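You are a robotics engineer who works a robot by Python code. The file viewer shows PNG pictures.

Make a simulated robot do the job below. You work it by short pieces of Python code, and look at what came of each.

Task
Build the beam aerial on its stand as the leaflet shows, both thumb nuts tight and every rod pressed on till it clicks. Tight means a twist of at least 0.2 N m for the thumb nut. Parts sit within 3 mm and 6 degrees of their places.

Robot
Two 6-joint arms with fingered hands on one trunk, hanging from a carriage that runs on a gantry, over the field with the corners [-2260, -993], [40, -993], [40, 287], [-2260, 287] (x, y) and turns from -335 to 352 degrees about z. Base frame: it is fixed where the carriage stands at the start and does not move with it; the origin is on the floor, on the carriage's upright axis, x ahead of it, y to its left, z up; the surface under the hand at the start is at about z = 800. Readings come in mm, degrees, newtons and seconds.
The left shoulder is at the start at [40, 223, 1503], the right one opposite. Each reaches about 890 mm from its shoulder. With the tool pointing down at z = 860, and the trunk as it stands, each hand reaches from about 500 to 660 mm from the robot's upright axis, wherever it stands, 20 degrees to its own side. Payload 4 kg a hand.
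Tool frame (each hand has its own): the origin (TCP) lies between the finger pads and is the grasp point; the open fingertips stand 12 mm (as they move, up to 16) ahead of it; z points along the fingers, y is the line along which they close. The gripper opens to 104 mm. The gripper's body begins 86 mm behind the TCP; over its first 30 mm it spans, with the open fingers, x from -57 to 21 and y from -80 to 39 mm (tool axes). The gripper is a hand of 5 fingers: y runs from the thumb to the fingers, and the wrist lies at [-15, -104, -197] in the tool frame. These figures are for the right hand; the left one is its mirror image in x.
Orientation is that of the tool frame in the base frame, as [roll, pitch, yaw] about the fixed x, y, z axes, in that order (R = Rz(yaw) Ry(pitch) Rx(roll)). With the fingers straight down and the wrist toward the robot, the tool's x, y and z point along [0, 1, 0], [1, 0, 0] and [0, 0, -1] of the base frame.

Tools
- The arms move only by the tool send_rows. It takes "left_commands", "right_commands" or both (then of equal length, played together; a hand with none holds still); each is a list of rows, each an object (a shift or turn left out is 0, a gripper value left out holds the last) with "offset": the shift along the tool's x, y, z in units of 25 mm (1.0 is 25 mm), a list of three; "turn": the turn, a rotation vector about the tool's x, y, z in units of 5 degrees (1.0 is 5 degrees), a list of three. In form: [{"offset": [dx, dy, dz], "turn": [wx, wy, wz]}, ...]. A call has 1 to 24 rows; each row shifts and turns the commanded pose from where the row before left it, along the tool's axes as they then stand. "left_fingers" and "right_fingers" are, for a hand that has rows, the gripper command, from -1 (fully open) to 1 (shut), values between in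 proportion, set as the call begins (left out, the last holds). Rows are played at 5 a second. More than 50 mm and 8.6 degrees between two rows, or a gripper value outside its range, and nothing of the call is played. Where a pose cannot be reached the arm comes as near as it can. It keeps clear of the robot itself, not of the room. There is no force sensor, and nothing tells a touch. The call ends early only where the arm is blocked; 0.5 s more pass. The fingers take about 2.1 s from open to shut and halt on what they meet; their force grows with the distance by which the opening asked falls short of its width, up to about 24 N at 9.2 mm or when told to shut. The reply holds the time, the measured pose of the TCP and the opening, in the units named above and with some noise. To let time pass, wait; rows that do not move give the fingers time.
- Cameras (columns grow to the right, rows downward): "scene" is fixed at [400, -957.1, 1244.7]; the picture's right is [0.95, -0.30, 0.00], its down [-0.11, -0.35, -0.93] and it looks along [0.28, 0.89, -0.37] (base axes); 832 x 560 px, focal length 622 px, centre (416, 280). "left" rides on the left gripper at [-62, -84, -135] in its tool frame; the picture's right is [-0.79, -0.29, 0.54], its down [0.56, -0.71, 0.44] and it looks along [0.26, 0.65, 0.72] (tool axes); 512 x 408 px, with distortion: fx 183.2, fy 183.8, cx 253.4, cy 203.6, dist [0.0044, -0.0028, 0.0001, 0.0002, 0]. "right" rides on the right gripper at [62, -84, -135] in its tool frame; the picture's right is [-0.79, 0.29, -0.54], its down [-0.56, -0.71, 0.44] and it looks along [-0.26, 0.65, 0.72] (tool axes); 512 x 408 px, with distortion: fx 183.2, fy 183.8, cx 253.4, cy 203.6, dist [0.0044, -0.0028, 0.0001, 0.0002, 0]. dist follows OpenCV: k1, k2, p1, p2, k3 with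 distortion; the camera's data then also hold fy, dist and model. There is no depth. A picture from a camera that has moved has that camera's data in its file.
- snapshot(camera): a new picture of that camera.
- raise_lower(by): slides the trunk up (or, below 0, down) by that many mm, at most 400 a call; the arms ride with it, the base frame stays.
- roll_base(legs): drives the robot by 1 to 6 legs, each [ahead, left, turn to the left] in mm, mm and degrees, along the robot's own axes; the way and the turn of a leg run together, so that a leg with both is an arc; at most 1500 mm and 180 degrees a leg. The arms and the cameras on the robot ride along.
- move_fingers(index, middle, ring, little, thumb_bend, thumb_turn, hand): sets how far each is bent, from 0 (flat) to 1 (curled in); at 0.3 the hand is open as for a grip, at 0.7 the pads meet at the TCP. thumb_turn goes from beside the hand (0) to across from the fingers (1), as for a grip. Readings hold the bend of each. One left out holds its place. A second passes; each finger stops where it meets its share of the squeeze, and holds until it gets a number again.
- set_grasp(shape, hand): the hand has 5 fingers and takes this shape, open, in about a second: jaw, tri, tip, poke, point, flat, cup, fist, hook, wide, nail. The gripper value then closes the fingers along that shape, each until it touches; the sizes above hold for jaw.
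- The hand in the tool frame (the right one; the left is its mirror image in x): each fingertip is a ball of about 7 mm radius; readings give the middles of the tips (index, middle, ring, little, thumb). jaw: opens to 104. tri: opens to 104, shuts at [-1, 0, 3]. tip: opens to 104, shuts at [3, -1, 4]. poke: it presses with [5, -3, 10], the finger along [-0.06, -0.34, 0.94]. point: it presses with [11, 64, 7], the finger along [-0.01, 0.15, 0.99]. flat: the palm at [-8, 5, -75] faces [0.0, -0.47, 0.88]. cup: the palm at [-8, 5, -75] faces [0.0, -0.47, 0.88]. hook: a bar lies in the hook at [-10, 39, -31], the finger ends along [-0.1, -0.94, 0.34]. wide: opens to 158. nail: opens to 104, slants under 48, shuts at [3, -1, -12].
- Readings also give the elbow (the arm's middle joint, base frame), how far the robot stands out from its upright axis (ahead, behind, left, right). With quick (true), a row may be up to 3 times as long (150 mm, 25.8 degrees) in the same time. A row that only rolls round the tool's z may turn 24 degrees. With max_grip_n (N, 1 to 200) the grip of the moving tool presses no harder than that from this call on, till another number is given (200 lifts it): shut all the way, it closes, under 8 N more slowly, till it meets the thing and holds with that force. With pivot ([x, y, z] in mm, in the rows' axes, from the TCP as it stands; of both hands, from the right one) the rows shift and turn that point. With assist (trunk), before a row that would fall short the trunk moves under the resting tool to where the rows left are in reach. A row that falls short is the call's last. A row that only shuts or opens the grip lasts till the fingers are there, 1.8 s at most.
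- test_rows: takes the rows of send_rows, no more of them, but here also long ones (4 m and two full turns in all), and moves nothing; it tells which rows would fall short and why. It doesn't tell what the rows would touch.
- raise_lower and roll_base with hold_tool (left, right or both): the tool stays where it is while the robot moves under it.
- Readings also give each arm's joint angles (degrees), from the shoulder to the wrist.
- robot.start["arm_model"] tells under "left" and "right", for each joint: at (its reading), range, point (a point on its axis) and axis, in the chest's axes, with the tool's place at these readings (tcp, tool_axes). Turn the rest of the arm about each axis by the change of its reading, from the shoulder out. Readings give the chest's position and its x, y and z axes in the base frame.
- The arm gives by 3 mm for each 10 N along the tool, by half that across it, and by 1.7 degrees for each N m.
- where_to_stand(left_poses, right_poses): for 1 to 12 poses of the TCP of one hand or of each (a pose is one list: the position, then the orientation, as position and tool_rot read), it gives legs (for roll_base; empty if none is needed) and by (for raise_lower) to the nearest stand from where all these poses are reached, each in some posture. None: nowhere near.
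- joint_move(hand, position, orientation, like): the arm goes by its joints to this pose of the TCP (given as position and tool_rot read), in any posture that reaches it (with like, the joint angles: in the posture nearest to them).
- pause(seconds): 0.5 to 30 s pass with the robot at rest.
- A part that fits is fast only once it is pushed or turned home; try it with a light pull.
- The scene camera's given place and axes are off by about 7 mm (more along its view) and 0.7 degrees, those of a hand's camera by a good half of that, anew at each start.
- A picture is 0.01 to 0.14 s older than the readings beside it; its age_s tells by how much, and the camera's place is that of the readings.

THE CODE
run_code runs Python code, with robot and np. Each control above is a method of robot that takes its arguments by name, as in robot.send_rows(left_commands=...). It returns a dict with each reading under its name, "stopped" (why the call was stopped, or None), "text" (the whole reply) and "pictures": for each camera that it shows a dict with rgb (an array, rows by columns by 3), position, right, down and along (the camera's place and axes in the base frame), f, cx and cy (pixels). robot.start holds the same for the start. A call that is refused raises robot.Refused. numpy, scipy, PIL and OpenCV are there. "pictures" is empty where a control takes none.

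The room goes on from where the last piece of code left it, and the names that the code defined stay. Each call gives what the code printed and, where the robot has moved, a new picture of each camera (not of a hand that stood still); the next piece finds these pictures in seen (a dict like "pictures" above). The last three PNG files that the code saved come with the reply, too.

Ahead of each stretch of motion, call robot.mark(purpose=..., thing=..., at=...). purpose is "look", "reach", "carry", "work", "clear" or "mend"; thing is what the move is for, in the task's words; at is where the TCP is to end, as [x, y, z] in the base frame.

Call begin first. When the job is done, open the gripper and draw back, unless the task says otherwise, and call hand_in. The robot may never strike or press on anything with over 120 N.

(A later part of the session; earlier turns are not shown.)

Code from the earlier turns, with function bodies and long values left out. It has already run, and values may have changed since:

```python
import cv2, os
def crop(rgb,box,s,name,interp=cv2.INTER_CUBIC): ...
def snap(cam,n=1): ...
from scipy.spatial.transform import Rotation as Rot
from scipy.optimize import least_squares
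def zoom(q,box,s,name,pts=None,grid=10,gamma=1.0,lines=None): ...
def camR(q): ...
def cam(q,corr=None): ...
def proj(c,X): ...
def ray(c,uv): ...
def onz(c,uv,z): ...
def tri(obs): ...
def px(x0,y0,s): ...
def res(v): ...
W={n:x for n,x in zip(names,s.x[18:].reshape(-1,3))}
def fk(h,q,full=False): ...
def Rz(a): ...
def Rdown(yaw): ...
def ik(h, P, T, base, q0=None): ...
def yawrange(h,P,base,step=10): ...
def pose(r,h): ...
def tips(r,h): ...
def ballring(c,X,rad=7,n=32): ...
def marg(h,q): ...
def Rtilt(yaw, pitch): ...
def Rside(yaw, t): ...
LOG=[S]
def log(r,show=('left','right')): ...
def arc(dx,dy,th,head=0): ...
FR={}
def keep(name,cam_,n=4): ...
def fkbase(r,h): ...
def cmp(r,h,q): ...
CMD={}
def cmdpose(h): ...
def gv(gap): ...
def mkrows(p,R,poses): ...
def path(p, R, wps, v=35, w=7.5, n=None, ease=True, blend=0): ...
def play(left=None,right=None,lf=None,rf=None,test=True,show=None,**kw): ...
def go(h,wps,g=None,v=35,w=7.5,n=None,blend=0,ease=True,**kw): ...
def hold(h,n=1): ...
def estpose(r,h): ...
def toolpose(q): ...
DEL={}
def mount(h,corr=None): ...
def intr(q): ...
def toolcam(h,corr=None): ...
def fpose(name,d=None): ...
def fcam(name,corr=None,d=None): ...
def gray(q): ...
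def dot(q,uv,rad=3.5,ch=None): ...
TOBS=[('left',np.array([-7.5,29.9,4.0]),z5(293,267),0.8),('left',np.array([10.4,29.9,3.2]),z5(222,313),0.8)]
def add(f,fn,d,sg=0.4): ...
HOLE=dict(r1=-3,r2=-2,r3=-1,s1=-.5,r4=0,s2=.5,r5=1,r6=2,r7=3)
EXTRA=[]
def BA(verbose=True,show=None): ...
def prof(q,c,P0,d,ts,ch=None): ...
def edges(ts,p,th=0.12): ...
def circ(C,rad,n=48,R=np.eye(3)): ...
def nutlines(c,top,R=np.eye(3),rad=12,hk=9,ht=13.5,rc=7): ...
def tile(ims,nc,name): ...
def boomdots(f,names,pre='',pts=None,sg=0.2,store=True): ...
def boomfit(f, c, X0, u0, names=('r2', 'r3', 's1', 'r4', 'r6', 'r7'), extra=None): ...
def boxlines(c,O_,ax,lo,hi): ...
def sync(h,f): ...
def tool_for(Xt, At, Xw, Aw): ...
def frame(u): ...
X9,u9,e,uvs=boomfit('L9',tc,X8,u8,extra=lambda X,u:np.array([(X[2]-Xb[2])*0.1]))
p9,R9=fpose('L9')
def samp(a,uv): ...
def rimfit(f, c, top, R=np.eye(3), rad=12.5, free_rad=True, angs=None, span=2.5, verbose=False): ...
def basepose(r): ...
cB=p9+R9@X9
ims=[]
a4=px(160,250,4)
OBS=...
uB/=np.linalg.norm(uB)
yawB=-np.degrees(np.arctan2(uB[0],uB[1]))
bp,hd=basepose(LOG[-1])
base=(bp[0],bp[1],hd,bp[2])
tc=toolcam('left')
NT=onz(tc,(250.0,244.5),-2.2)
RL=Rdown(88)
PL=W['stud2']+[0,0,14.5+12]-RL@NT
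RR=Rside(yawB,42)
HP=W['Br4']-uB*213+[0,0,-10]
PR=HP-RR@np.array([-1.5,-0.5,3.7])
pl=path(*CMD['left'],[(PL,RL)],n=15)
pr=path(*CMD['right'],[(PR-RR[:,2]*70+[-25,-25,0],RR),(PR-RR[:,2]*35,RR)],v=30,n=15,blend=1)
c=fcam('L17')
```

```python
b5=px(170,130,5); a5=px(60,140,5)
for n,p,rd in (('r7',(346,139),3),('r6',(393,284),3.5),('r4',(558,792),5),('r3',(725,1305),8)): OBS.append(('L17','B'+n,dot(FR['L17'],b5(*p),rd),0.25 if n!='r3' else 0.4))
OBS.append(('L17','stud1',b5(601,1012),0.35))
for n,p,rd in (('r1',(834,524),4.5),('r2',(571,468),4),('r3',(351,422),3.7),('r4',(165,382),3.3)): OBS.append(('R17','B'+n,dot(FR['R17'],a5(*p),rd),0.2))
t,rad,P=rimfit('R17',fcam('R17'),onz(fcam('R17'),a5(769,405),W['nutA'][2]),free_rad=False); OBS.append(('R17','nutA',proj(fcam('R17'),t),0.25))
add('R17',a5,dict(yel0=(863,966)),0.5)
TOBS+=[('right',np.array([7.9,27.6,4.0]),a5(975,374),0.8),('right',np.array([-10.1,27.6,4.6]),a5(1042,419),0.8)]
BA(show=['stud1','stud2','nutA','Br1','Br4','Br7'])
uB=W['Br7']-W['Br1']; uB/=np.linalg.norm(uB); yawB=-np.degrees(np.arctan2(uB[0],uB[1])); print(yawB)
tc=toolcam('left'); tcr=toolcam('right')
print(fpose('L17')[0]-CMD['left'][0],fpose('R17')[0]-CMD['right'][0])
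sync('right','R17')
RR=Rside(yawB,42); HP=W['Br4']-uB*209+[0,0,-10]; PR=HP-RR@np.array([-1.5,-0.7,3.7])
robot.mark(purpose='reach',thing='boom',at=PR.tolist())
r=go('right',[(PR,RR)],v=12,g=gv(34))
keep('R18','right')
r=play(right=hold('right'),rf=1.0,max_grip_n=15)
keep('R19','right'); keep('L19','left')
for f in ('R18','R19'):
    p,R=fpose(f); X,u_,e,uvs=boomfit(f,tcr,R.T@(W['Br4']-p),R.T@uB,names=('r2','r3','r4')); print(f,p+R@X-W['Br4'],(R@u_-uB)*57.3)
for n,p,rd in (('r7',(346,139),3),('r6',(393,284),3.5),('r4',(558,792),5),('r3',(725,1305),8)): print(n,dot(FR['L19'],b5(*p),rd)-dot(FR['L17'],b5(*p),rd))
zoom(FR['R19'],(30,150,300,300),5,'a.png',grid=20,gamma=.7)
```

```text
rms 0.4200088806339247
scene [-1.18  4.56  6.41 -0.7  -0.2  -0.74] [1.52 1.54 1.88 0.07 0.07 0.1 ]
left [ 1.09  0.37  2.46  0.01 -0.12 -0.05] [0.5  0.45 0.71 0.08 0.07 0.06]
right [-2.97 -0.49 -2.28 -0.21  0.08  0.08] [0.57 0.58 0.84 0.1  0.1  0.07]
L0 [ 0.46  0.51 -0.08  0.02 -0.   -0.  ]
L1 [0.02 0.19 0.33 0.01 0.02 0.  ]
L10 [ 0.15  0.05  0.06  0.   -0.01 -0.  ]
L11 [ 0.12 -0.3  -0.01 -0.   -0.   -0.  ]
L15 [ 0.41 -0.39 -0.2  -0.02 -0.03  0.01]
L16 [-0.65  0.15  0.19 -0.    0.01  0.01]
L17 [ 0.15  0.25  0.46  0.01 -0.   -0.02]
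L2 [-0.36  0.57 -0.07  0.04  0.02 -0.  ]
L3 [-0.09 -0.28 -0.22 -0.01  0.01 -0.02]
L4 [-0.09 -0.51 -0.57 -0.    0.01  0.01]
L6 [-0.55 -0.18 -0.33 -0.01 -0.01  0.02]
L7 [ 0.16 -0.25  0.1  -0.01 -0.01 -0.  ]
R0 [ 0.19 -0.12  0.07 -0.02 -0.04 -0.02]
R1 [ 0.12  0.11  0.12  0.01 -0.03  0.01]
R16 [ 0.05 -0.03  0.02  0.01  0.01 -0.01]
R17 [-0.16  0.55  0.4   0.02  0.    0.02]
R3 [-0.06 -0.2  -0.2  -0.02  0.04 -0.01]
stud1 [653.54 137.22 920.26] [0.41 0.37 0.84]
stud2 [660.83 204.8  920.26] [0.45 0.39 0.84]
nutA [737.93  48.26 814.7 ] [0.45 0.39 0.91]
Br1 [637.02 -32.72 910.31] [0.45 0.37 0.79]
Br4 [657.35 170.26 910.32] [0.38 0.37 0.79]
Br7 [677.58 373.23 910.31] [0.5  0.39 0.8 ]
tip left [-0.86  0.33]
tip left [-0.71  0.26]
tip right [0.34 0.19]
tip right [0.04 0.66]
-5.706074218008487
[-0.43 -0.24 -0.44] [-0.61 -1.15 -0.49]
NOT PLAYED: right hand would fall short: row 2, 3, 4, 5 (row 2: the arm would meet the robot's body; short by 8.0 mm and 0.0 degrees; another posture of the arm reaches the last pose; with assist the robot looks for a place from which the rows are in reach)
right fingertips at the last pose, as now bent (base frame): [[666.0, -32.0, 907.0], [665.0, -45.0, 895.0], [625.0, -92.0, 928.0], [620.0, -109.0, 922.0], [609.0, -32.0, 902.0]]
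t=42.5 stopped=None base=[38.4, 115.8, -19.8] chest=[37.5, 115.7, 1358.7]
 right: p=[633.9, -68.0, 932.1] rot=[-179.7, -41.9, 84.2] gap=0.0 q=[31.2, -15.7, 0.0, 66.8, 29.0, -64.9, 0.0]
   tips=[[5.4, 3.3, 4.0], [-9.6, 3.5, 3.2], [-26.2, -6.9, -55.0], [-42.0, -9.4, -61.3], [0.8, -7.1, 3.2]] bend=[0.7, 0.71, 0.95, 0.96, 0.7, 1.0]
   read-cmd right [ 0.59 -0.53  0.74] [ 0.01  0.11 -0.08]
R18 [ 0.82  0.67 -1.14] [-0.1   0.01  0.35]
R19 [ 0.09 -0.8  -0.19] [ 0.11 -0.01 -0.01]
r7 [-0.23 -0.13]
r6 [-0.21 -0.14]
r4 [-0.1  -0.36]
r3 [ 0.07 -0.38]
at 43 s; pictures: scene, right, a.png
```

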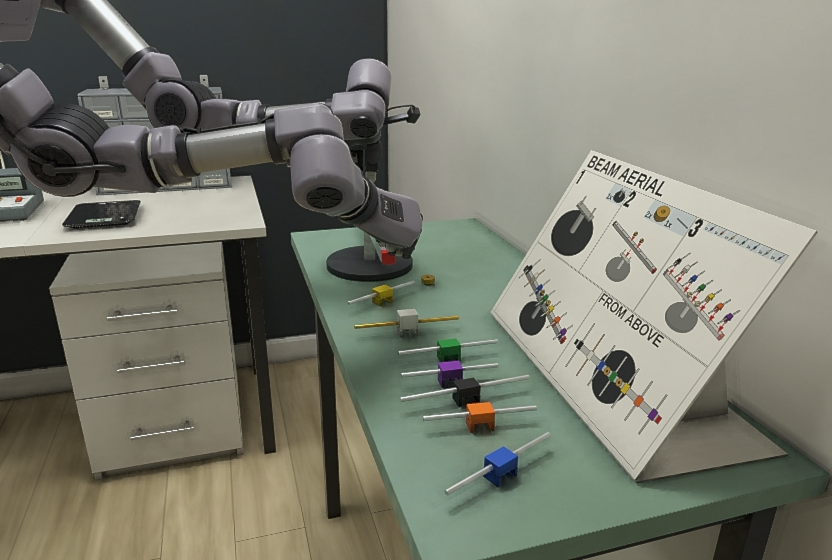

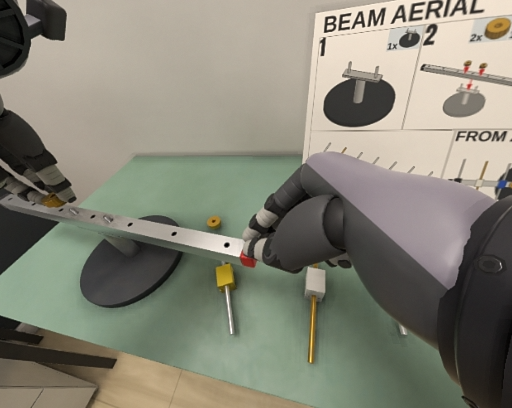

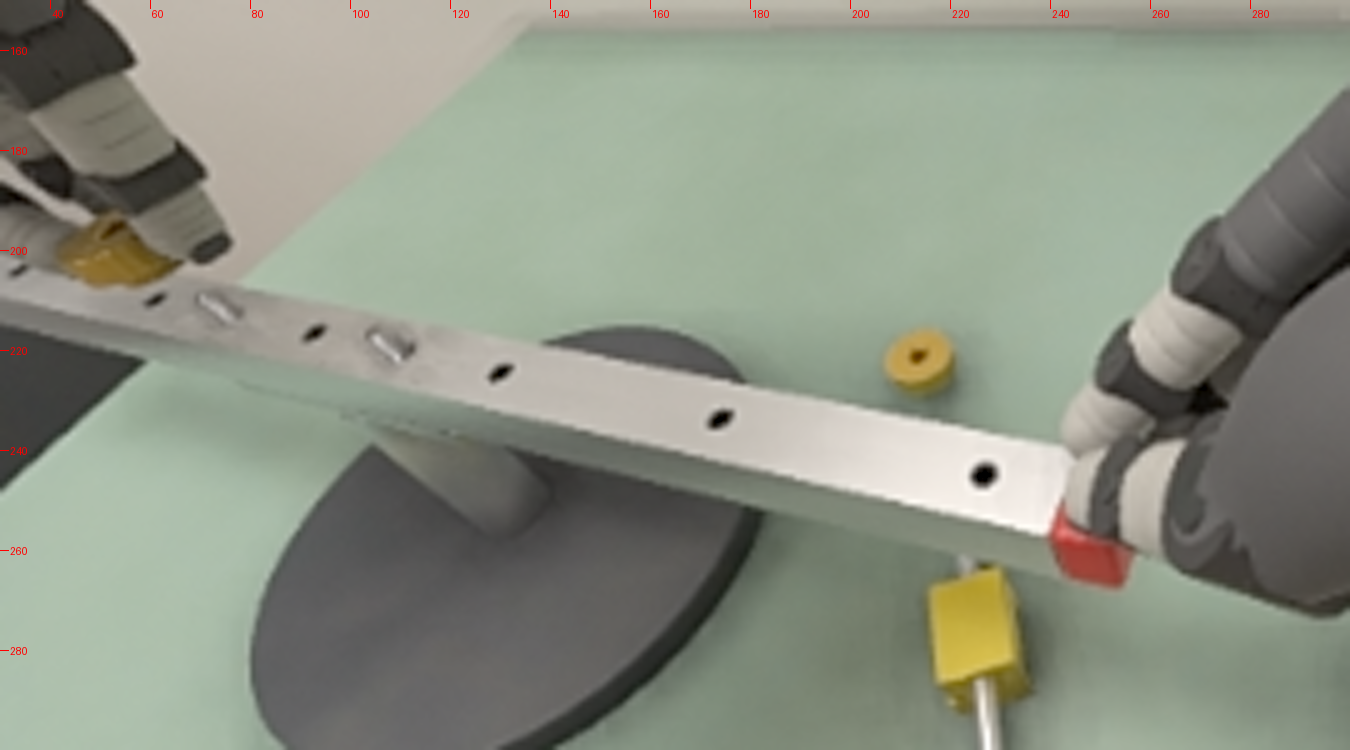

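```python
import inspect
_play=play
def play(*a,**k):
    r=_play(*a,**k)
    if r is None: raise RuntimeError('not played')
    if r['stopped']: raise RuntimeError('stopped: '+str(r['stopped']))
    return r
def test(left=None,right=None):
    ps={h:list(v) for h,v in (('left',left),('right',right)) if v is not None}; n=max(len(v) for v in ps.values())
    for h in ps: ps[h]+=[ps[h][-1]]*(n-len(ps[h]))
    return robot.test_rows(**{h+'_commands':mkrows(*CMD[h],v) for h,v in ps.items()})['text'].split('\n')[0]
for tilt in (42,50,56,62,70):
  for s_ in (-212,-222):
    RR=Rside(yawB,tilt); HP=W['Br4']+uB*s_+[0,0,-10]; PR=HP-RR@np.array([-1.5,-0.7,3.7])
    print(tilt,s_,np.round(ik('right',PR,RR,base)[0]),test(right=path(*CMD['right'],[(PR,RR)],v=12))[:150])
```

```text
42 -212 [ 31. -18.   0.  61.  28. -59.  -2.] right hand would fall short: row 2, 3, 4, 5 (row 2: the arm would meet the robot's body; short by 6.0 mm and 0.0 degrees; another posture of the arm r
42 -222 [ 32. -17.   0.  61.  29. -60.  -2.] right hand would fall short: row 3, 4 (row 3: the arm would meet the robot's body; short by 8.0 mm and 0.0 degrees; another posture of the arm reaches
50 -212 [ 32. -14.   0.  58.  40. -59.  -4.] every row is in reach
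50 -222 [ 33. -13.   0.  58.  41. -59.  -4.] every row is in reach
56 -212 [ 34. -12.   0.  54.  49. -58.  -6.] every row is in reach
56 -222 [ 34. -11.   0.  54.  50. -58.  -7.] every row is in reach
62 -212 [ 36. -10.   0.  48.  59. -57. -10.] every row is in reach
62 -222 [ 36.  -9.   0.  48.  60. -58. -11.] every row is in reach
70 -212 [ 41.  -7.   0.  35.  74. -57. -19.] every row is in reach
70 -222 [ 42.  -6.   0.  33.  76. -58. -20.] every row is in reach
at 43 s; pictures: scene
```

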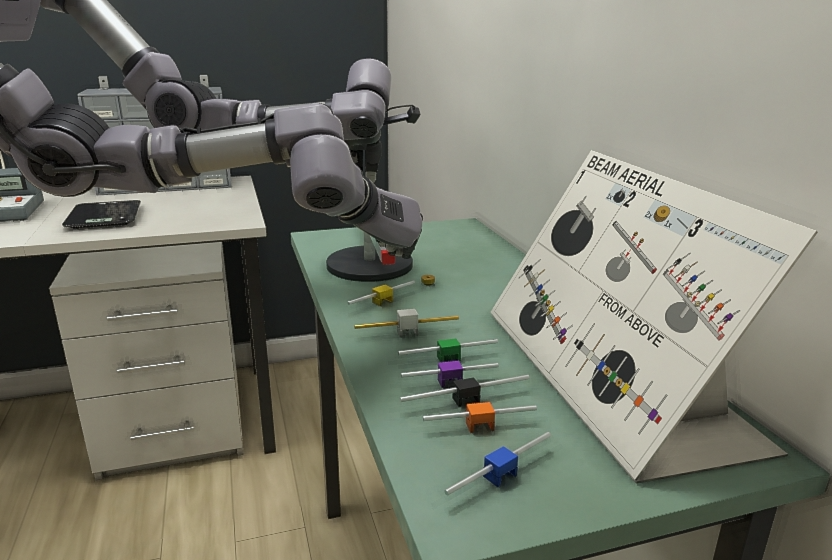

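```python
RR=Rside(yawB,50); HP=W['Br4']-uB*215+[0,0,-10]; PR=HP-RR@np.array([-1.5,-1.0,3.7])
p,R=CMD['right']
robot.mark(purpose='reach',thing='boom',at=PR.tolist())
ps=path(p,R,[(p+[0,0,-2],RR)],n=3,ease=False)+path(p+[0,0,-2],RR,[(PR,RR)],v=11)
r=play(right=ps,rf=gv(36))
keep('R18','right'); FR['R18'].pop('tp',None)
p,R=fpose('R18'); X,u_,e,uvs=boomfit('R18',tcr,R.T@(W['Br4']-p),R.T@uB,names=('r2','r3','r4')); print(p+R@X-W['Br4'],'grasp pt in tool',X-u_*215+R.T@[0,0,-10])
r=play(right=hold('right'),rf=1.0,max_grip_n=15)
keep('R19','right'); keep('L19','left')
for n,p,rd in (('r7',(346,139),3),('r6',(393,284),3.5),('r4',(558,792),5),('r3',(725,1305),8)): print(n,dot(FR['L19'],b5(*p),rd)-dot(FR['L17'],b5(*p),rd))
zoom(FR['R19'],(30,150,300,300),5,'a.png',grid=20,gamma=.7)
```

```text
t=44.7 stopped=None base=[38.4, 115.8, -19.8] chest=[37.5, 115.8, 1358.7]
 right: p=[637.0, -43.8, 904.3] rot=[179.7, -50.1, 84.7] gap=36.8 q=[32.5, -14.3, 0.0, 57.4, 40.6, -58.5, -4.5]
   tips=[[8.1, 25.0, 4.1], [-9.7, 24.9, 4.2], [-26.2, -6.9, -55.0], [-42.0, -9.4, -61.3], [0.2, -26.0, 2.6]] bend=[0.56, 0.56, 0.95, 0.96, 0.56, 1.0]
   read-cmd right [0.22 1.84 0.45] [ 0.08 -0.2   0.18]
[-0.46 -0.62 -0.79] grasp pt in tool [-3.5  -2.21  2.3 ]
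t=46.2 stopped=None base=[38.4, 115.8, -19.8] chest=[37.6, 115.7, 1358.7]
 right: p=[636.9, -43.9, 904.5] rot=[179.7, -50.1, 84.7] gap=15.7 q=[32.5, -14.3, 0.0, 57.5, 40.5, -58.5, -4.5]
   tips=[[6.4, 13.3, 3.8], [-10.3, 13.1, 4.0], [-26.2, -6.9, -55.0], [-42.0, -9.4, -61.3], [0.7, -18.7, 2.8]] bend=[0.65, 0.65, 0.95, 0.96, 0.62, 1.0]
   read-cmd right [0.12 1.74 0.65] [ 0.08 -0.2   0.18]
r7 [ 0.54 -0.91]
r6 [ 0.53 -0.78]
r4 [-0.12 -0.54]
r3 [-0.65 -0.61]
at 46 s; pictures: scene, right, a.png
```

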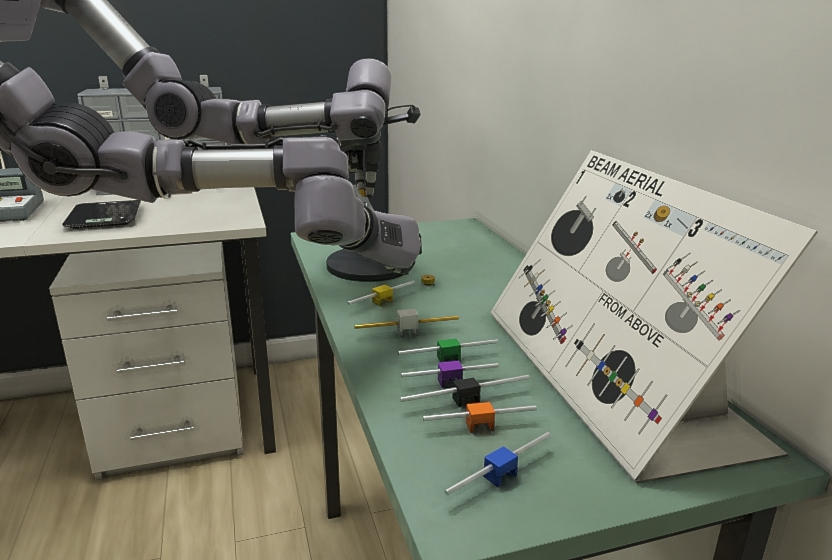

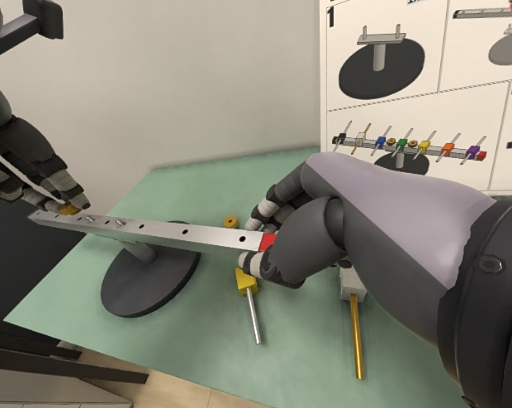

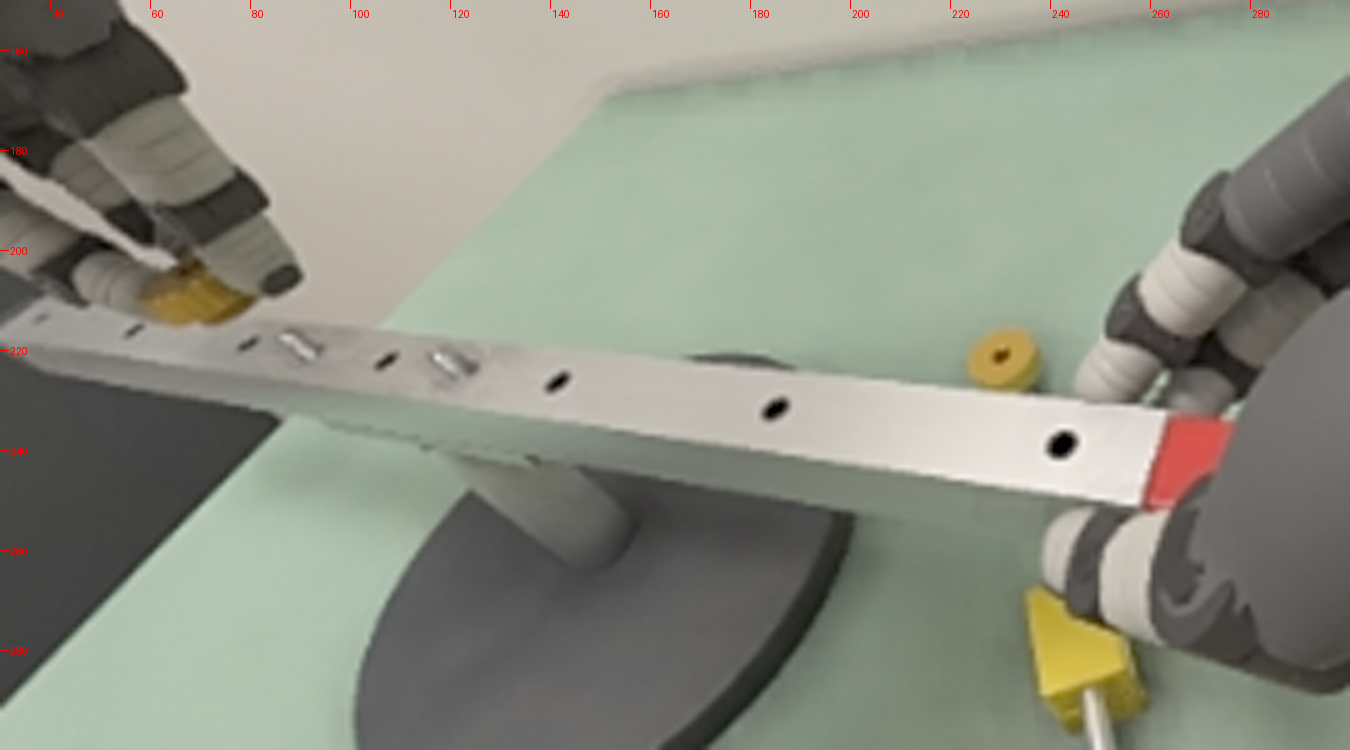

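```python
keep('sc19','scene',6)
def shift(fa,fb,box,ch=None):
    x0,y0,x1,y1=box; A=gray(FR[fa]).astype(np.float32); B=gray(FR[fb]).astype(np.float32)
    w=np.float32([[1,0,x0],[0,1,y0]])
    cc,w=cv2.findTransformECC(A[y0:y1,x0:x1].copy(),B,w,cv2.MOTION_TRANSLATION,(3,100,1e-5),None,1)
    return np.array([w[0,2]-x0,w[1,2]-y0]),round(cc,3)
print('stud1',shift('L17','L19',(284,325,301,339)),'disc',shift('L17','L19',(335,230,400,300)),shift('L17','L19',(345,340,400,390)),'far',shift('L17','L19',(70,70,180,140)),'nut',shift('L17','L19',(236,230,270,256)))
print(DEL['L17'],fpose('L17')[0],fpose('L19')[0])
FR['L19']['tp']=FR['L17']['tp']
s1uv=b5(601,1012)+shift('L17','L19',(284,325,301,339))[0]
def relocate(f,obs,sp=0.7,sr=0.07):
    d0=DEL.get(f,np.zeros(6))
    s=least_squares(lambda d:np.concatenate([(proj(fcam(f,None,d),X)-uv)/sg for X,uv,sg in obs]+[(d-d0)/np.array([sp,sp,sp*.6,sr,sr,sr])]),d0)
    DEL[f]=s.x; return s.x,s.fun
DEL['L19']=DEL['L17'].copy()
print(relocate('L19',[(W['stud1'],s1uv,0.2)]))
p,R=fpose('L19'); NT=onz(tc,(250.0,244.5),-0.5); N=p+R@NT; print(NT,N,N-W['stud2'])
ims=[]
for f,w in (('L19',22),('R19',22),('sc19',18)):
    c=fcam(f); uv=proj(c,N-[0,0,10]).astype(int)
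    for L in (None,nutlines(c,N,rad=12.5,hk=9.5,ht=14.4,rc=7)+[proj(c,circ(W['stud2'],2.2))]):
        ims.append(zoom(FR[f],(uv[0]-w,uv[1]-w,uv[0]+w,uv[1]+w),530//(2*w),None,lines=L,grid=0,gamma=.6))
tile(ims[0::2]+ims[1::2],3,'a.png')
```

```text
stud1 (array([-0.23, -0.46], dtype=float32), 0.983) disc (array([-0.08, -0.31], dtype=float32), 1.0) (array([-0.24, -0.33], dtype=float32), 0.998) far (array([-0.4 ,  0.14], dtype=float32), 0.994) nut (array([0.05, 0.01], dtype=float32), 0.996)
[ 0.15  0.25  0.46  0.01 -0.   -0.02] [663.5  206.72 946.02] [663.23 206.31 945.1 ]
(array([ 0.07, -0.09,  0.46,  0.01, -0.  , -0.02]), array([ 0.01,  0.09, -0.11, -0.48,  0.  , -0.02,  0.  , -0.01]))
[ 3.84 -1.42 -0.5 ] [659.54 205.1  946.53] [-1.29  0.3  26.28]
at 46 s; pictures: a.png
```

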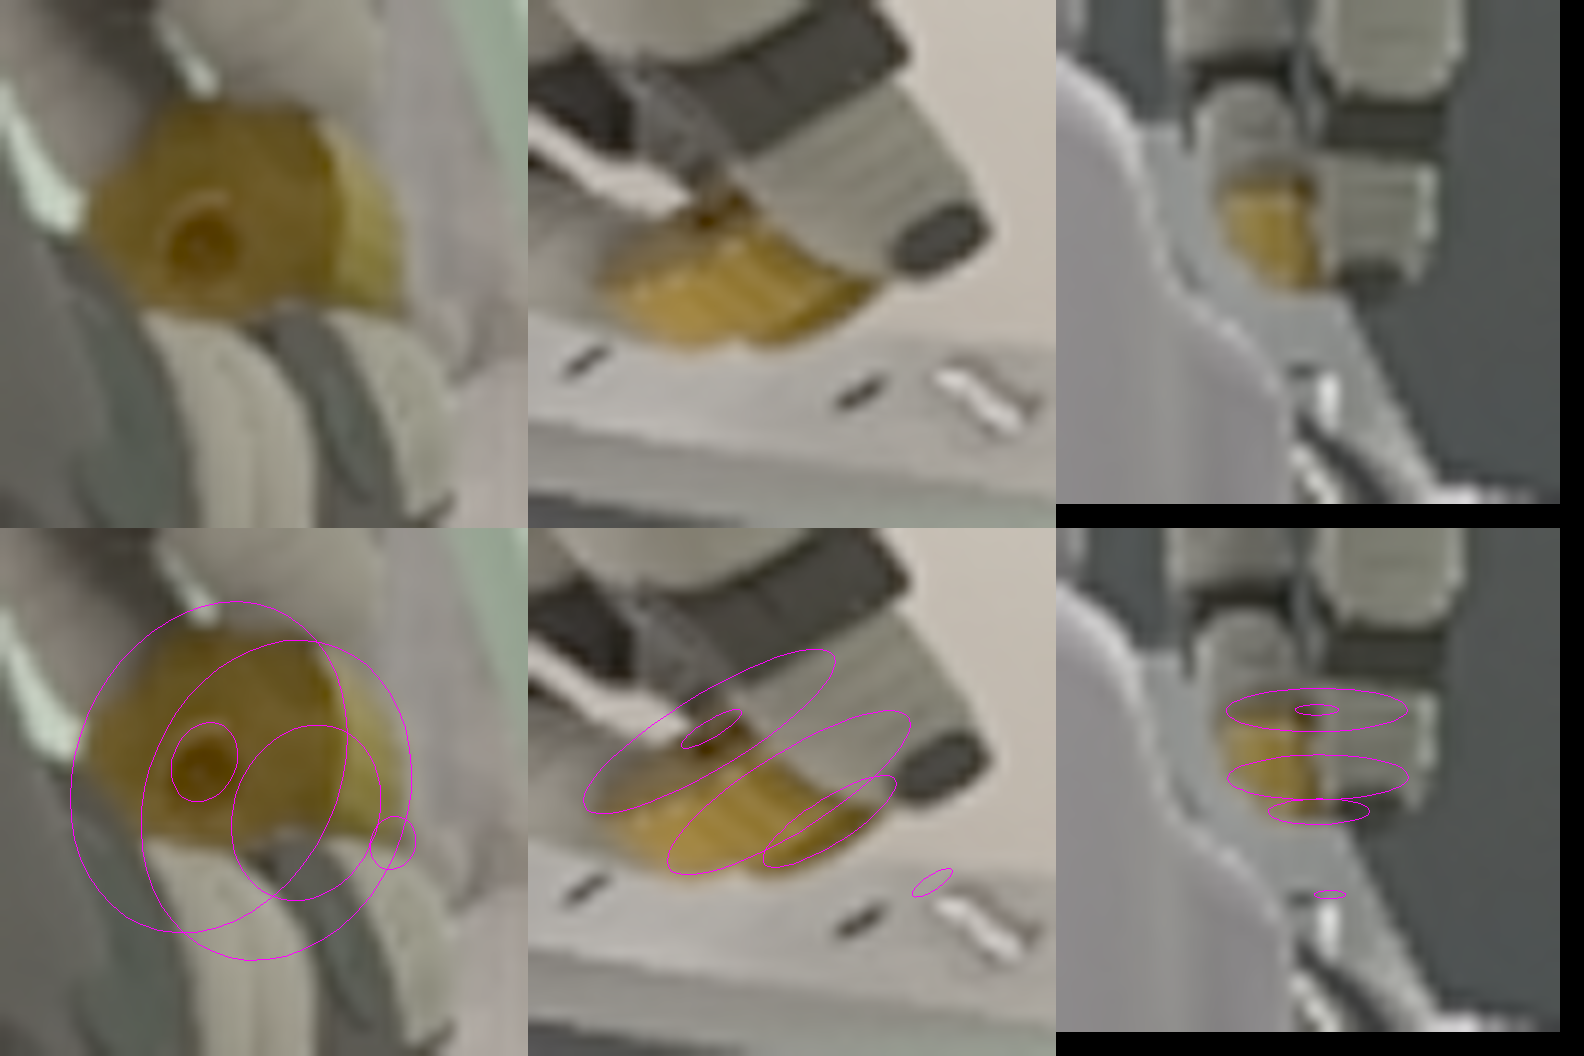

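```python
sync('left','L19'); p,R=CMD['left']; RL=Rdown(88)
AX=W['stud2'].copy()+[0.2,0,0]
def nutpose(top_z,yaw,NT_=None,AX_=None):
    R=Rdown(yaw); a=AX if AX_ is None else AX_; return np.array([a[0],a[1],top_z])-R@(NT if NT_ is None else NT_),R
ZS=W['stud2'][2]+14.4   # nut's top when its foot is level with the stud's tip
robot.mark(purpose='carry',thing='thumb nut',at=nutpose(ZS-2.5,88)[0].tolist())
r=play(left=[nutpose(ZS+dz,88) for dz in (8.5,4.5,1.5,-0.8,-2.5)])
keep('L20','left'); keep('R20','right'); keep('sc20','scene')
def nutview(k,N,name='a.png',rc=7.5):
    ims=[]
    for f,w in (('L'+k,22),('R'+k,22),('sc'+k,18)):
        if f not in FR: continue
        c=fcam(f); uv=proj(c,N-[0,0,10]).astype(int)
        for L in (None,nutlines(c,N,rad=12.5,hk=9.5,ht=14.4,rc=rc)):
            ims.append(zoom(FR[f],(uv[0]-w,uv[1]-w,uv[0]+w,uv[1]+w),530//(2*w),None,lines=L,grid=0,gamma=.6))
    tile(ims[0::2]+ims[1::2],len(ims)//2,name)
print('nut in hand',shift('L19','L20',(236,230,270,256)),'right view',shift('R19','R20',(130,215,200,240)))
print(relocate('L20',[(W['stud1'],dot(FR['L20'],proj(fcam('L20'),W['stud1']),2.6,ch=255-gray(FR['L20'])),0.4)]))
p,R=fpose('L20'); N=p+R@NT; print(p-CMD['left'][0],N-W['stud2'])
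FR['R20']['tp']=fpose('R19')
nutview('20',N)
```

```text
t=47.6 stopped=None base=[38.4, 115.9, -19.8] chest=[37.6, 115.8, 1358.7]
 left: p=[665.3, 205.1, 930.6] rot=[179.7, 0.1, 177.9] gap=13.8 q=[36.6, -8.6, 0.0, 56.2, -42.5, -106.0, 106.4]
   tips=[[-5.8, 10.9, 5.5], [10.2, 14.4, 4.6], [27.7, -3.9, -66.4], [42.9, -7.2, -70.7], [0.1, -19.2, 2.8]] bend=[0.66, 0.65, 1.0, 1.0, 0.62, 1.0]
   read-cmd left [ 0.39 -0.99 -1.06] [ 0.3  -0.11 -0.1 ]
nut in hand (array([0.22, 0.06], dtype=float32), 0.904) right view (array([ 0.37, -0.44], dtype=float32), 0.982)
(array([-0.24,  0.9 ,  0.08, -0.  ,  0.  , -0.  ]), array([-0.34, -0.33, -0.34,  1.28,  0.19, -0.02,  0.01, -0.07]))
[ 0.25  0.86 -1.07] [ 0.45  0.86 10.83]
at 48 s; pictures: scene, left, a.png
```

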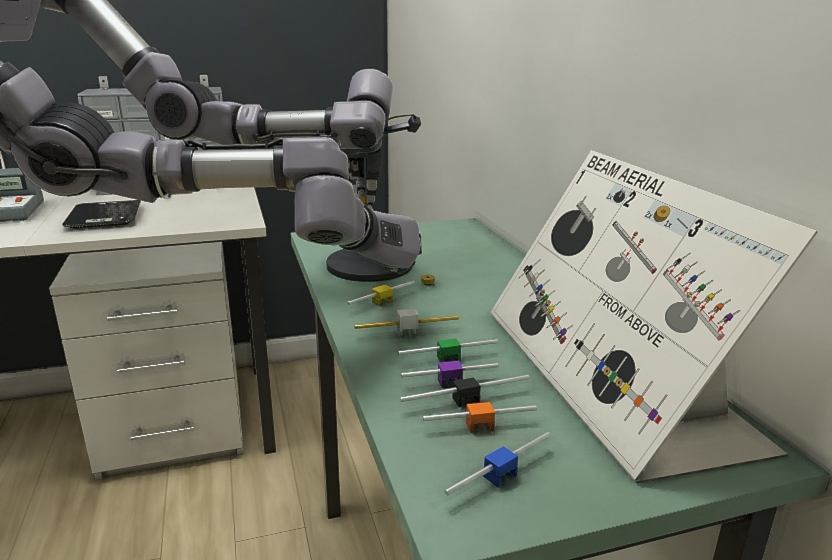

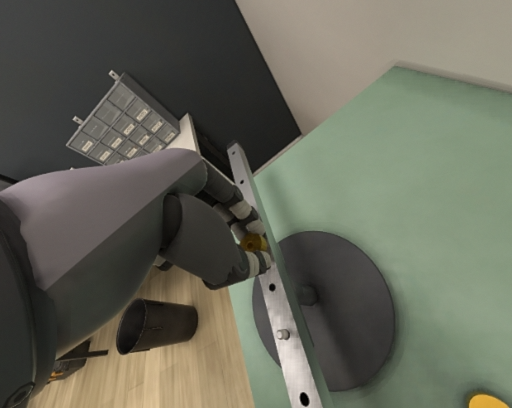

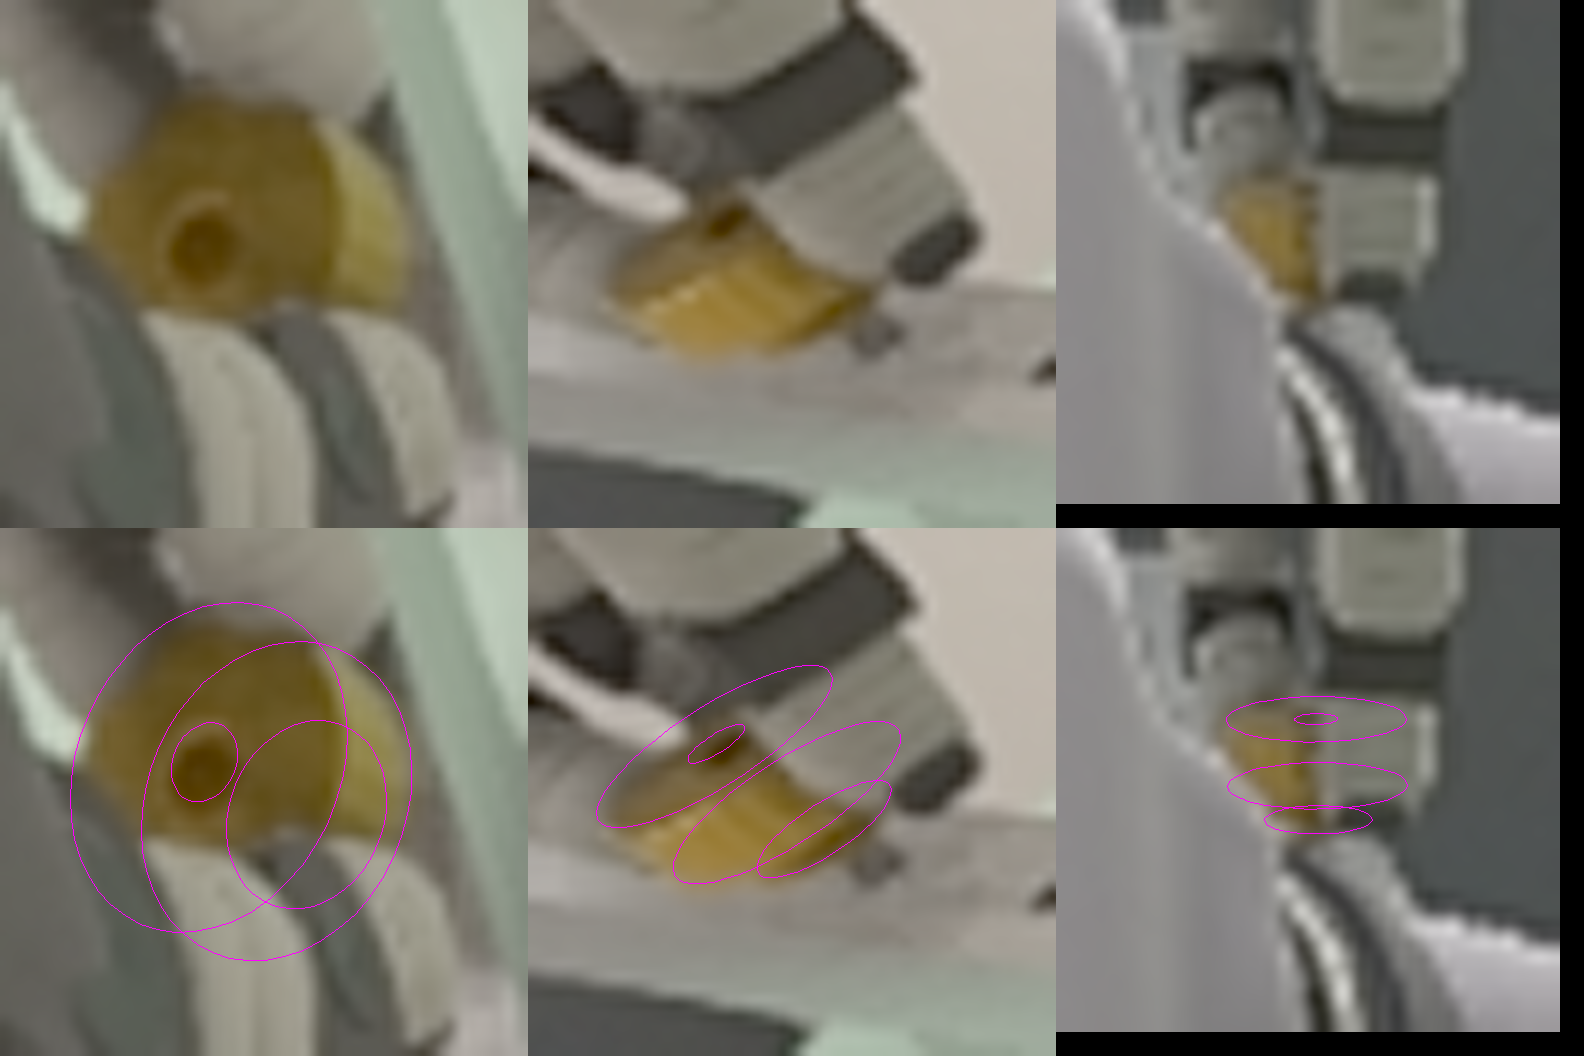

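```python
r=play(left=[nutpose(ZS+dz,88) for dz in (-4,-5.5)])
keep('L21','left'); keep('R21','right'); keep('sc21','scene'); FR['R21']['tp']=fpose('R19')
print('nut in hand',shift('L20','L21',(236,230,270,256)),'right view',shift('R20','R21',(130,215,200,240)))
c=fcam('R21'); uv=proj(c,N-[0,0,7]).astype(int); box=(uv[0]-9,uv[1]-2,uv[0]+6,uv[1]+7)
print('nut in right view',shift('R20','R21',box),'per mm down',proj(c,N-[0,0,1])-proj(c,N))
print('finger',shift('R20','R21',(uv[0]+2,uv[1]-22,uv[0]+20,uv[1]-2)))
p,R=fpose('L21'); N=p+R@NT; print(p-CMD['left'][0],N-W['stud2'])
nutview('21',N)
```

```text
t=48.4 stopped=None base=[38.4, 115.9, -19.8] chest=[37.8, 116.0, 1358.7]
 left: p=[664.2, 207.2, 929.4] rot=[179.7, 0.2, 177.9] gap=13.8 q=[36.5, -8.6, 0.0, 55.8, -42.5, -105.6, 106.8]
   tips=[[-5.8, 10.9, 5.5], [10.2, 14.4, 4.6], [27.7, -3.9, -66.4], [42.9, -7.2, -70.7], [0.1, -19.2, 2.8]] bend=[0.66, 0.65, 1.0, 1.0, 0.62, 1.0]
   read-cmd left [-0.71  1.11  0.74] [ 0.29 -0.21 -0.1 ]
nut in hand (array([-0.25, -0.22], dtype=float32), 0.966) right view (array([-0.04,  0.09], dtype=float32), 0.996)
nut in right view (array([2.05, 1.27]), 0.93) per mm down [0.65 0.51]
finger (array([1.79, 1.5 ]), 0.994)
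[-0.28  1.08 -0.22] [-0.08  1.08  8.66]
at 48 s; pictures: scene, a.png
```

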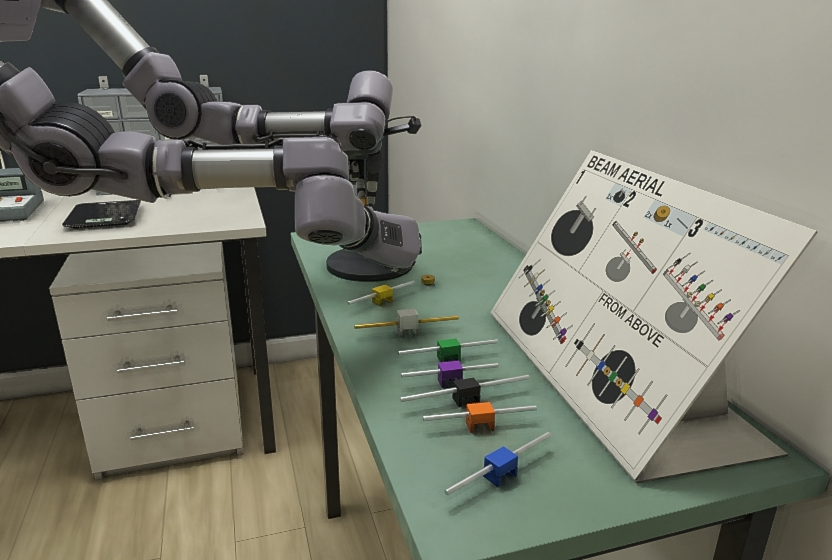

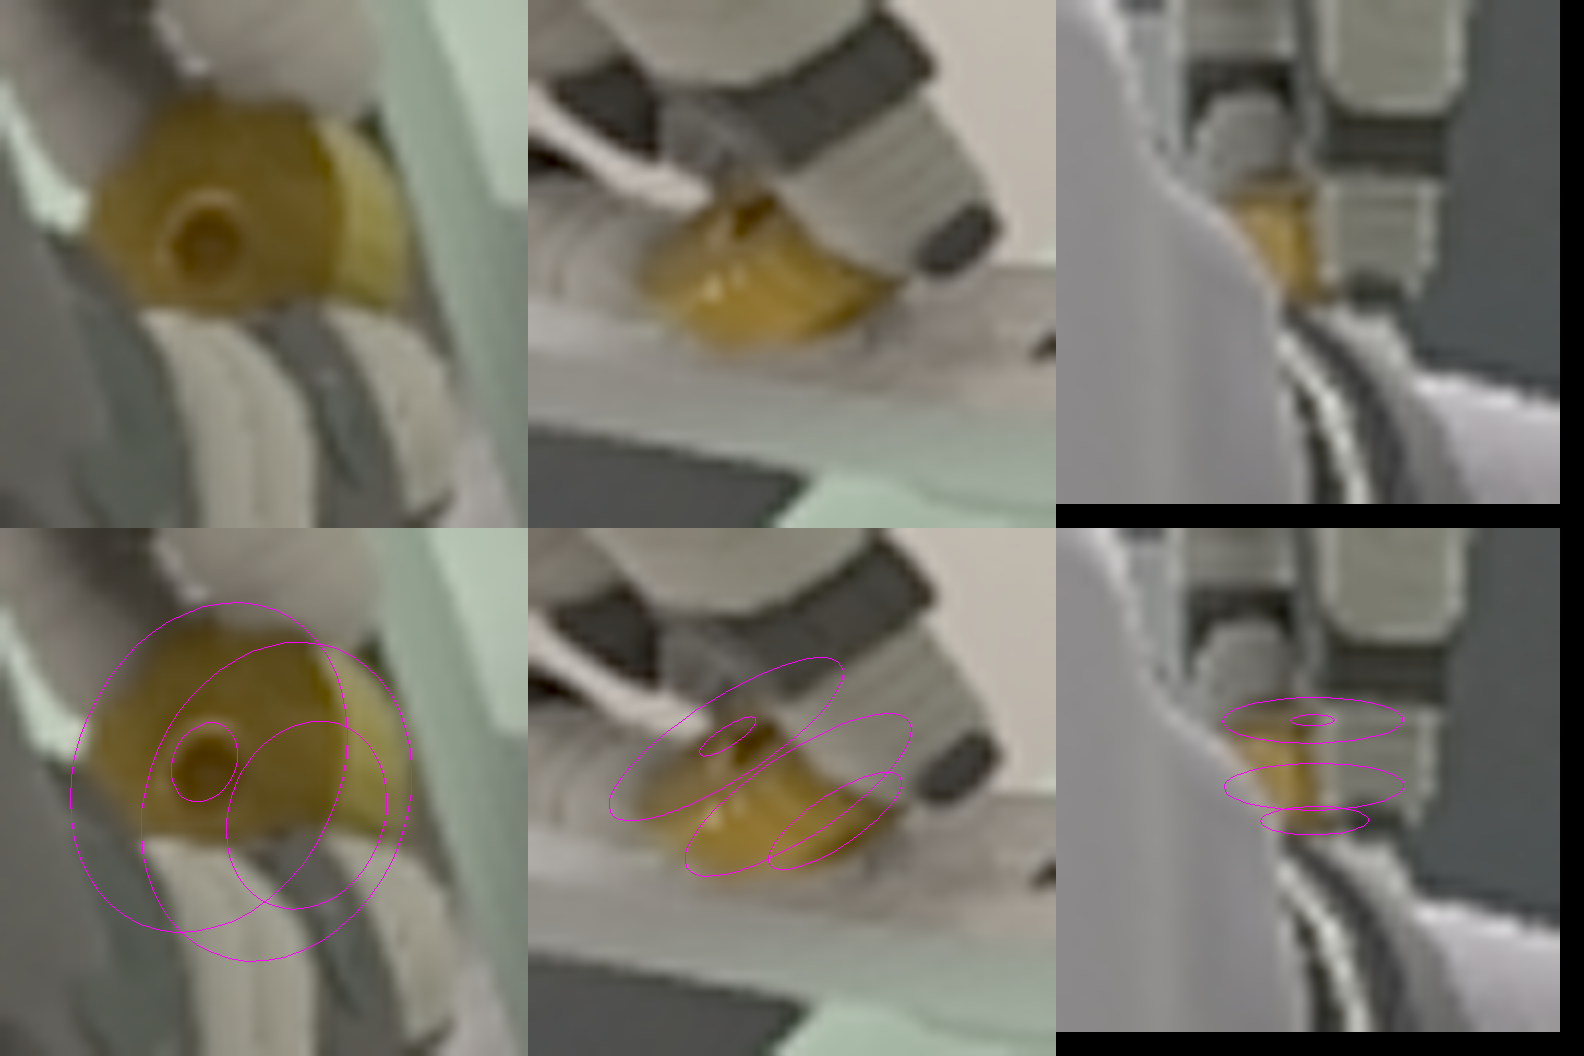

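```python
def stroke(y0,y1,z0,z1,step=8.5,NT_=None,AX_=None,zfront=None):
    n=int(np.ceil(abs(y1-y0)/step+0.8)); w=np.ones(n); w[0]=w[-1]=0.6; f=np.cumsum(w)/w.sum()
    fz=f if zfront is None else np.minimum(1,(np.arange(n)+1)/zfront)
    return [nutpose(z0+(z1-z0)*b,y0+(y1-y0)*a,NT_,AX_) for a,b in zip(f,fz)]
robot.mark(purpose='work',thing='thumb nut',at=nutpose(ZS-8,-108)[0].tolist())
ps=stroke(88,-108,ZS-5.5,ZS-7.8,zfront=4); print(len(ps))
r=play(left=ps)
keep('L22','left'); keep('R22','right'); keep('sc22','scene'); FR['R22']['tp']=fpose('R19')
print('nut in hand',shift('L21','L22',(236,230,270,256)),'right view',shift('R21','R22',(130,215,200,240)))
p,R=fpose('L22'); N=p+R@NT; print(p-CMD['left'][0],N-W['stud2'])
nutview('22',N)
```

```text
24
t=53.7 stopped=None base=[38.3, 115.9, -19.8] chest=[37.0, 116.1, 1358.7]
 left: p=[656.1, 205.2, 926.7] rot=[-179.9, -0.1, -18.1] gap=13.9 q=[34.9, 15.1, 0.0, 70.6, 51.2, -104.8, -83.0]
   tips=[[-6.0, 9.7, 3.8], [9.8, 13.3, 2.5], [27.7, -3.9, -66.4], [42.9, -7.2, -70.7], [-1.4, -18.4, 3.0]] bend=[0.67, 0.65, 1.0, 1.0, 0.62, 1.0]
   read-cmd left [-0.84  0.56  0.34] [ 0.06 -0.13 -0.1 ]
nut in hand (array([-0.2 , -0.78], dtype=float32), 0.671) right view (array([ 0.18, -0.62], dtype=float32), 0.873)
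[-1.38 -0.45  0.2 ] [-1.18 -0.46  6.81]
at 54 s; pictures: scene, left, a.png
```

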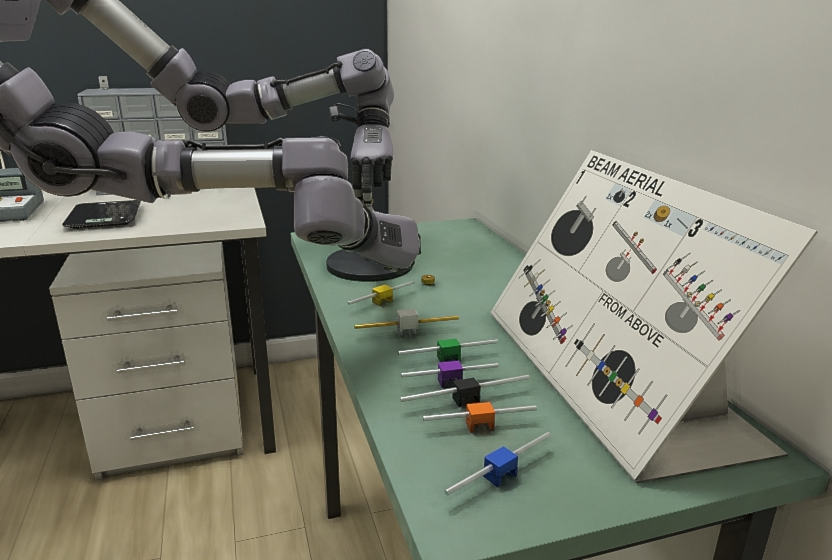

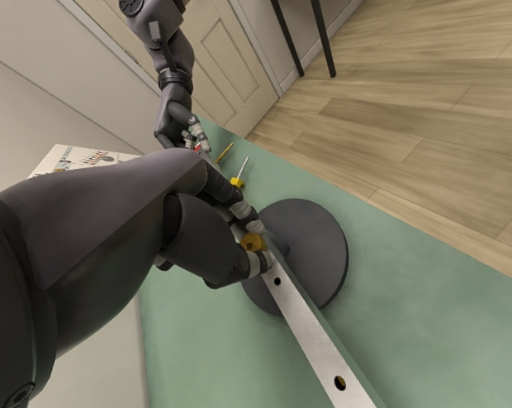

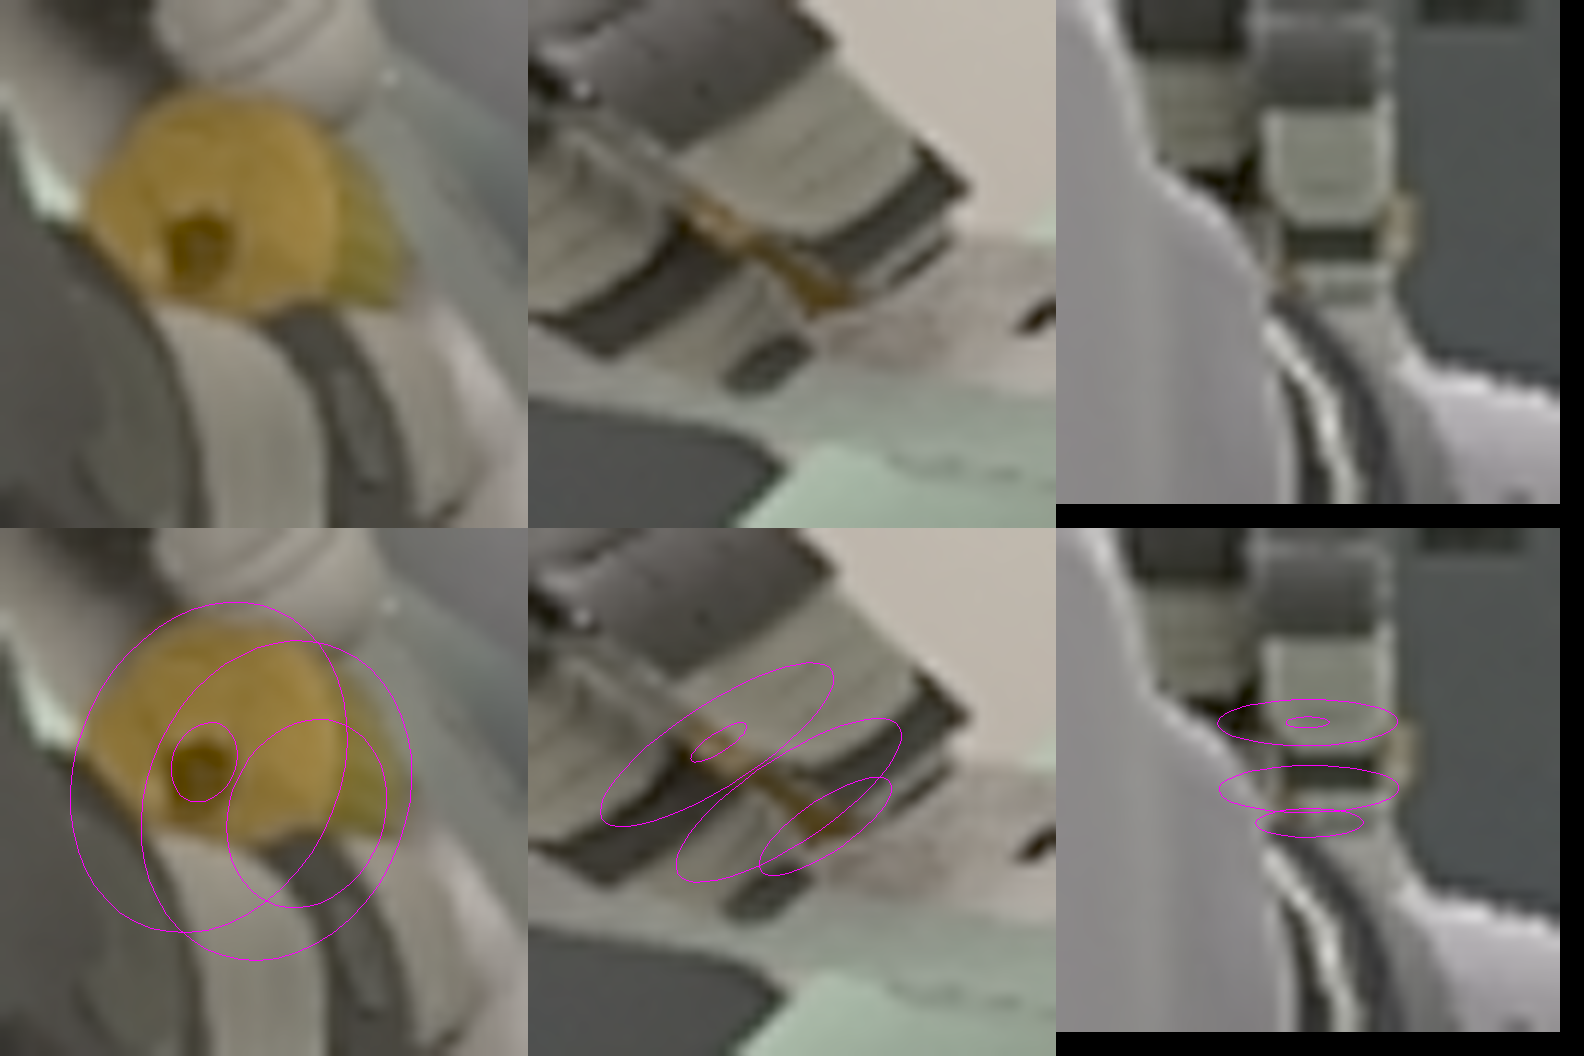

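```python
def rawplay(h,rows,end,g=None,show=True,**kw):
    a={h+'_commands':rows}
    tk={k:v for k,v in kw.items() if k in('pivot',)}
    t=robot.test_rows(**a,**tk)['text']
    if 'every row is in reach' not in t: raise RuntimeError('not played: '+t)
    if g is not None: a[h+'_fingers']=g
    r=robot.send_rows(**a,**kw); CMD[h]=end; log(r,(h,) if show else ())
    p,R=pose(r,h); print('   read-cmd',h,p-CMD[h][0],np.degrees(Rot.from_matrix(R@CMD[h][1].T).as_rotvec()))
    if r['stopped']: print(r['text']); raise RuntimeError('stopped')
    return r
def windback(y0,y1,z,NTn,gap=36,step=17,AX_=None,show=True):
    # open, recentre on the nut, roll back about the nut's axis
    p,R=CMD['left']; p1,R1=nutpose(z,y0+4,NTn,AX_)
    piv0=p+R@NTn; piv1=p1+R1@NTn
    rows=[{'offset':[0,0,0]},{'offset':[0,0,0]},{'offset':[float(x) for x in R.T@(piv1-piv0)/25],'turn':[float(x) for x in np.degrees(Rot.from_matrix(R.T@R1).as_rotvec())/5]}]
    d=y1-y0-4; n=int(np.ceil(d/step+1.0)); w=np.ones(n); w[0]=0.7; w[-1]=0.35; w[-2]=0.8
    rows+=[{'turn':[0,0,float(-x/5)]} for x in d*w/w.sum()]
    return rawplay('left',rows,nutpose(z,y1,NTn,AX_),g=gv(gap),pivot=[float(x) for x in NTn],show=show)
NT0=NT.copy(); NT=np.array([1.5,-1.3,-0.7])
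r=windback(-108,90,ZS-7.6,NT)
keep('L23','left'); keep('R23','right'); keep('sc23','scene'); FR['R23']['tp']=fpose('R19')
N=np.r_[W['stud2'][:2],ZS-7.6]
t,rad,P=rimfit('L23',fcam('L23'),N,free_rad=False); print(t-N,fpose('L23')[0]-CMD['left'][0])
nutview('23',N)
```

```text
t=58.4 stopped=None base=[38.3, 115.9, -19.8] chest=[37.6, 115.8, 1358.7]
 left: p=[661.6, 206.1, 926.0] rot=[179.4, 0.0, 180.0] gap=38.1 q=[36.8, -8.7, 0.0, 54.9, -42.2, -106.4, 109.0]
   tips=[[-8.0, 24.3, 3.9], [10.0, 25.1, 3.2], [25.9, -6.3, -55.6], [42.0, -9.6, -61.2], [0.0, -26.4, 3.4]] bend=[0.57, 0.56, 0.95, 0.96, 0.55, 1.0]
   read-cmd left [-0.93 -0.   -0.36] [ 0.6 -0.  -0. ]
[ 1.35 -0.69  0.  ] [-0.32  0.26 -0.45]
at 58 s; pictures: scene, left, a.png
```

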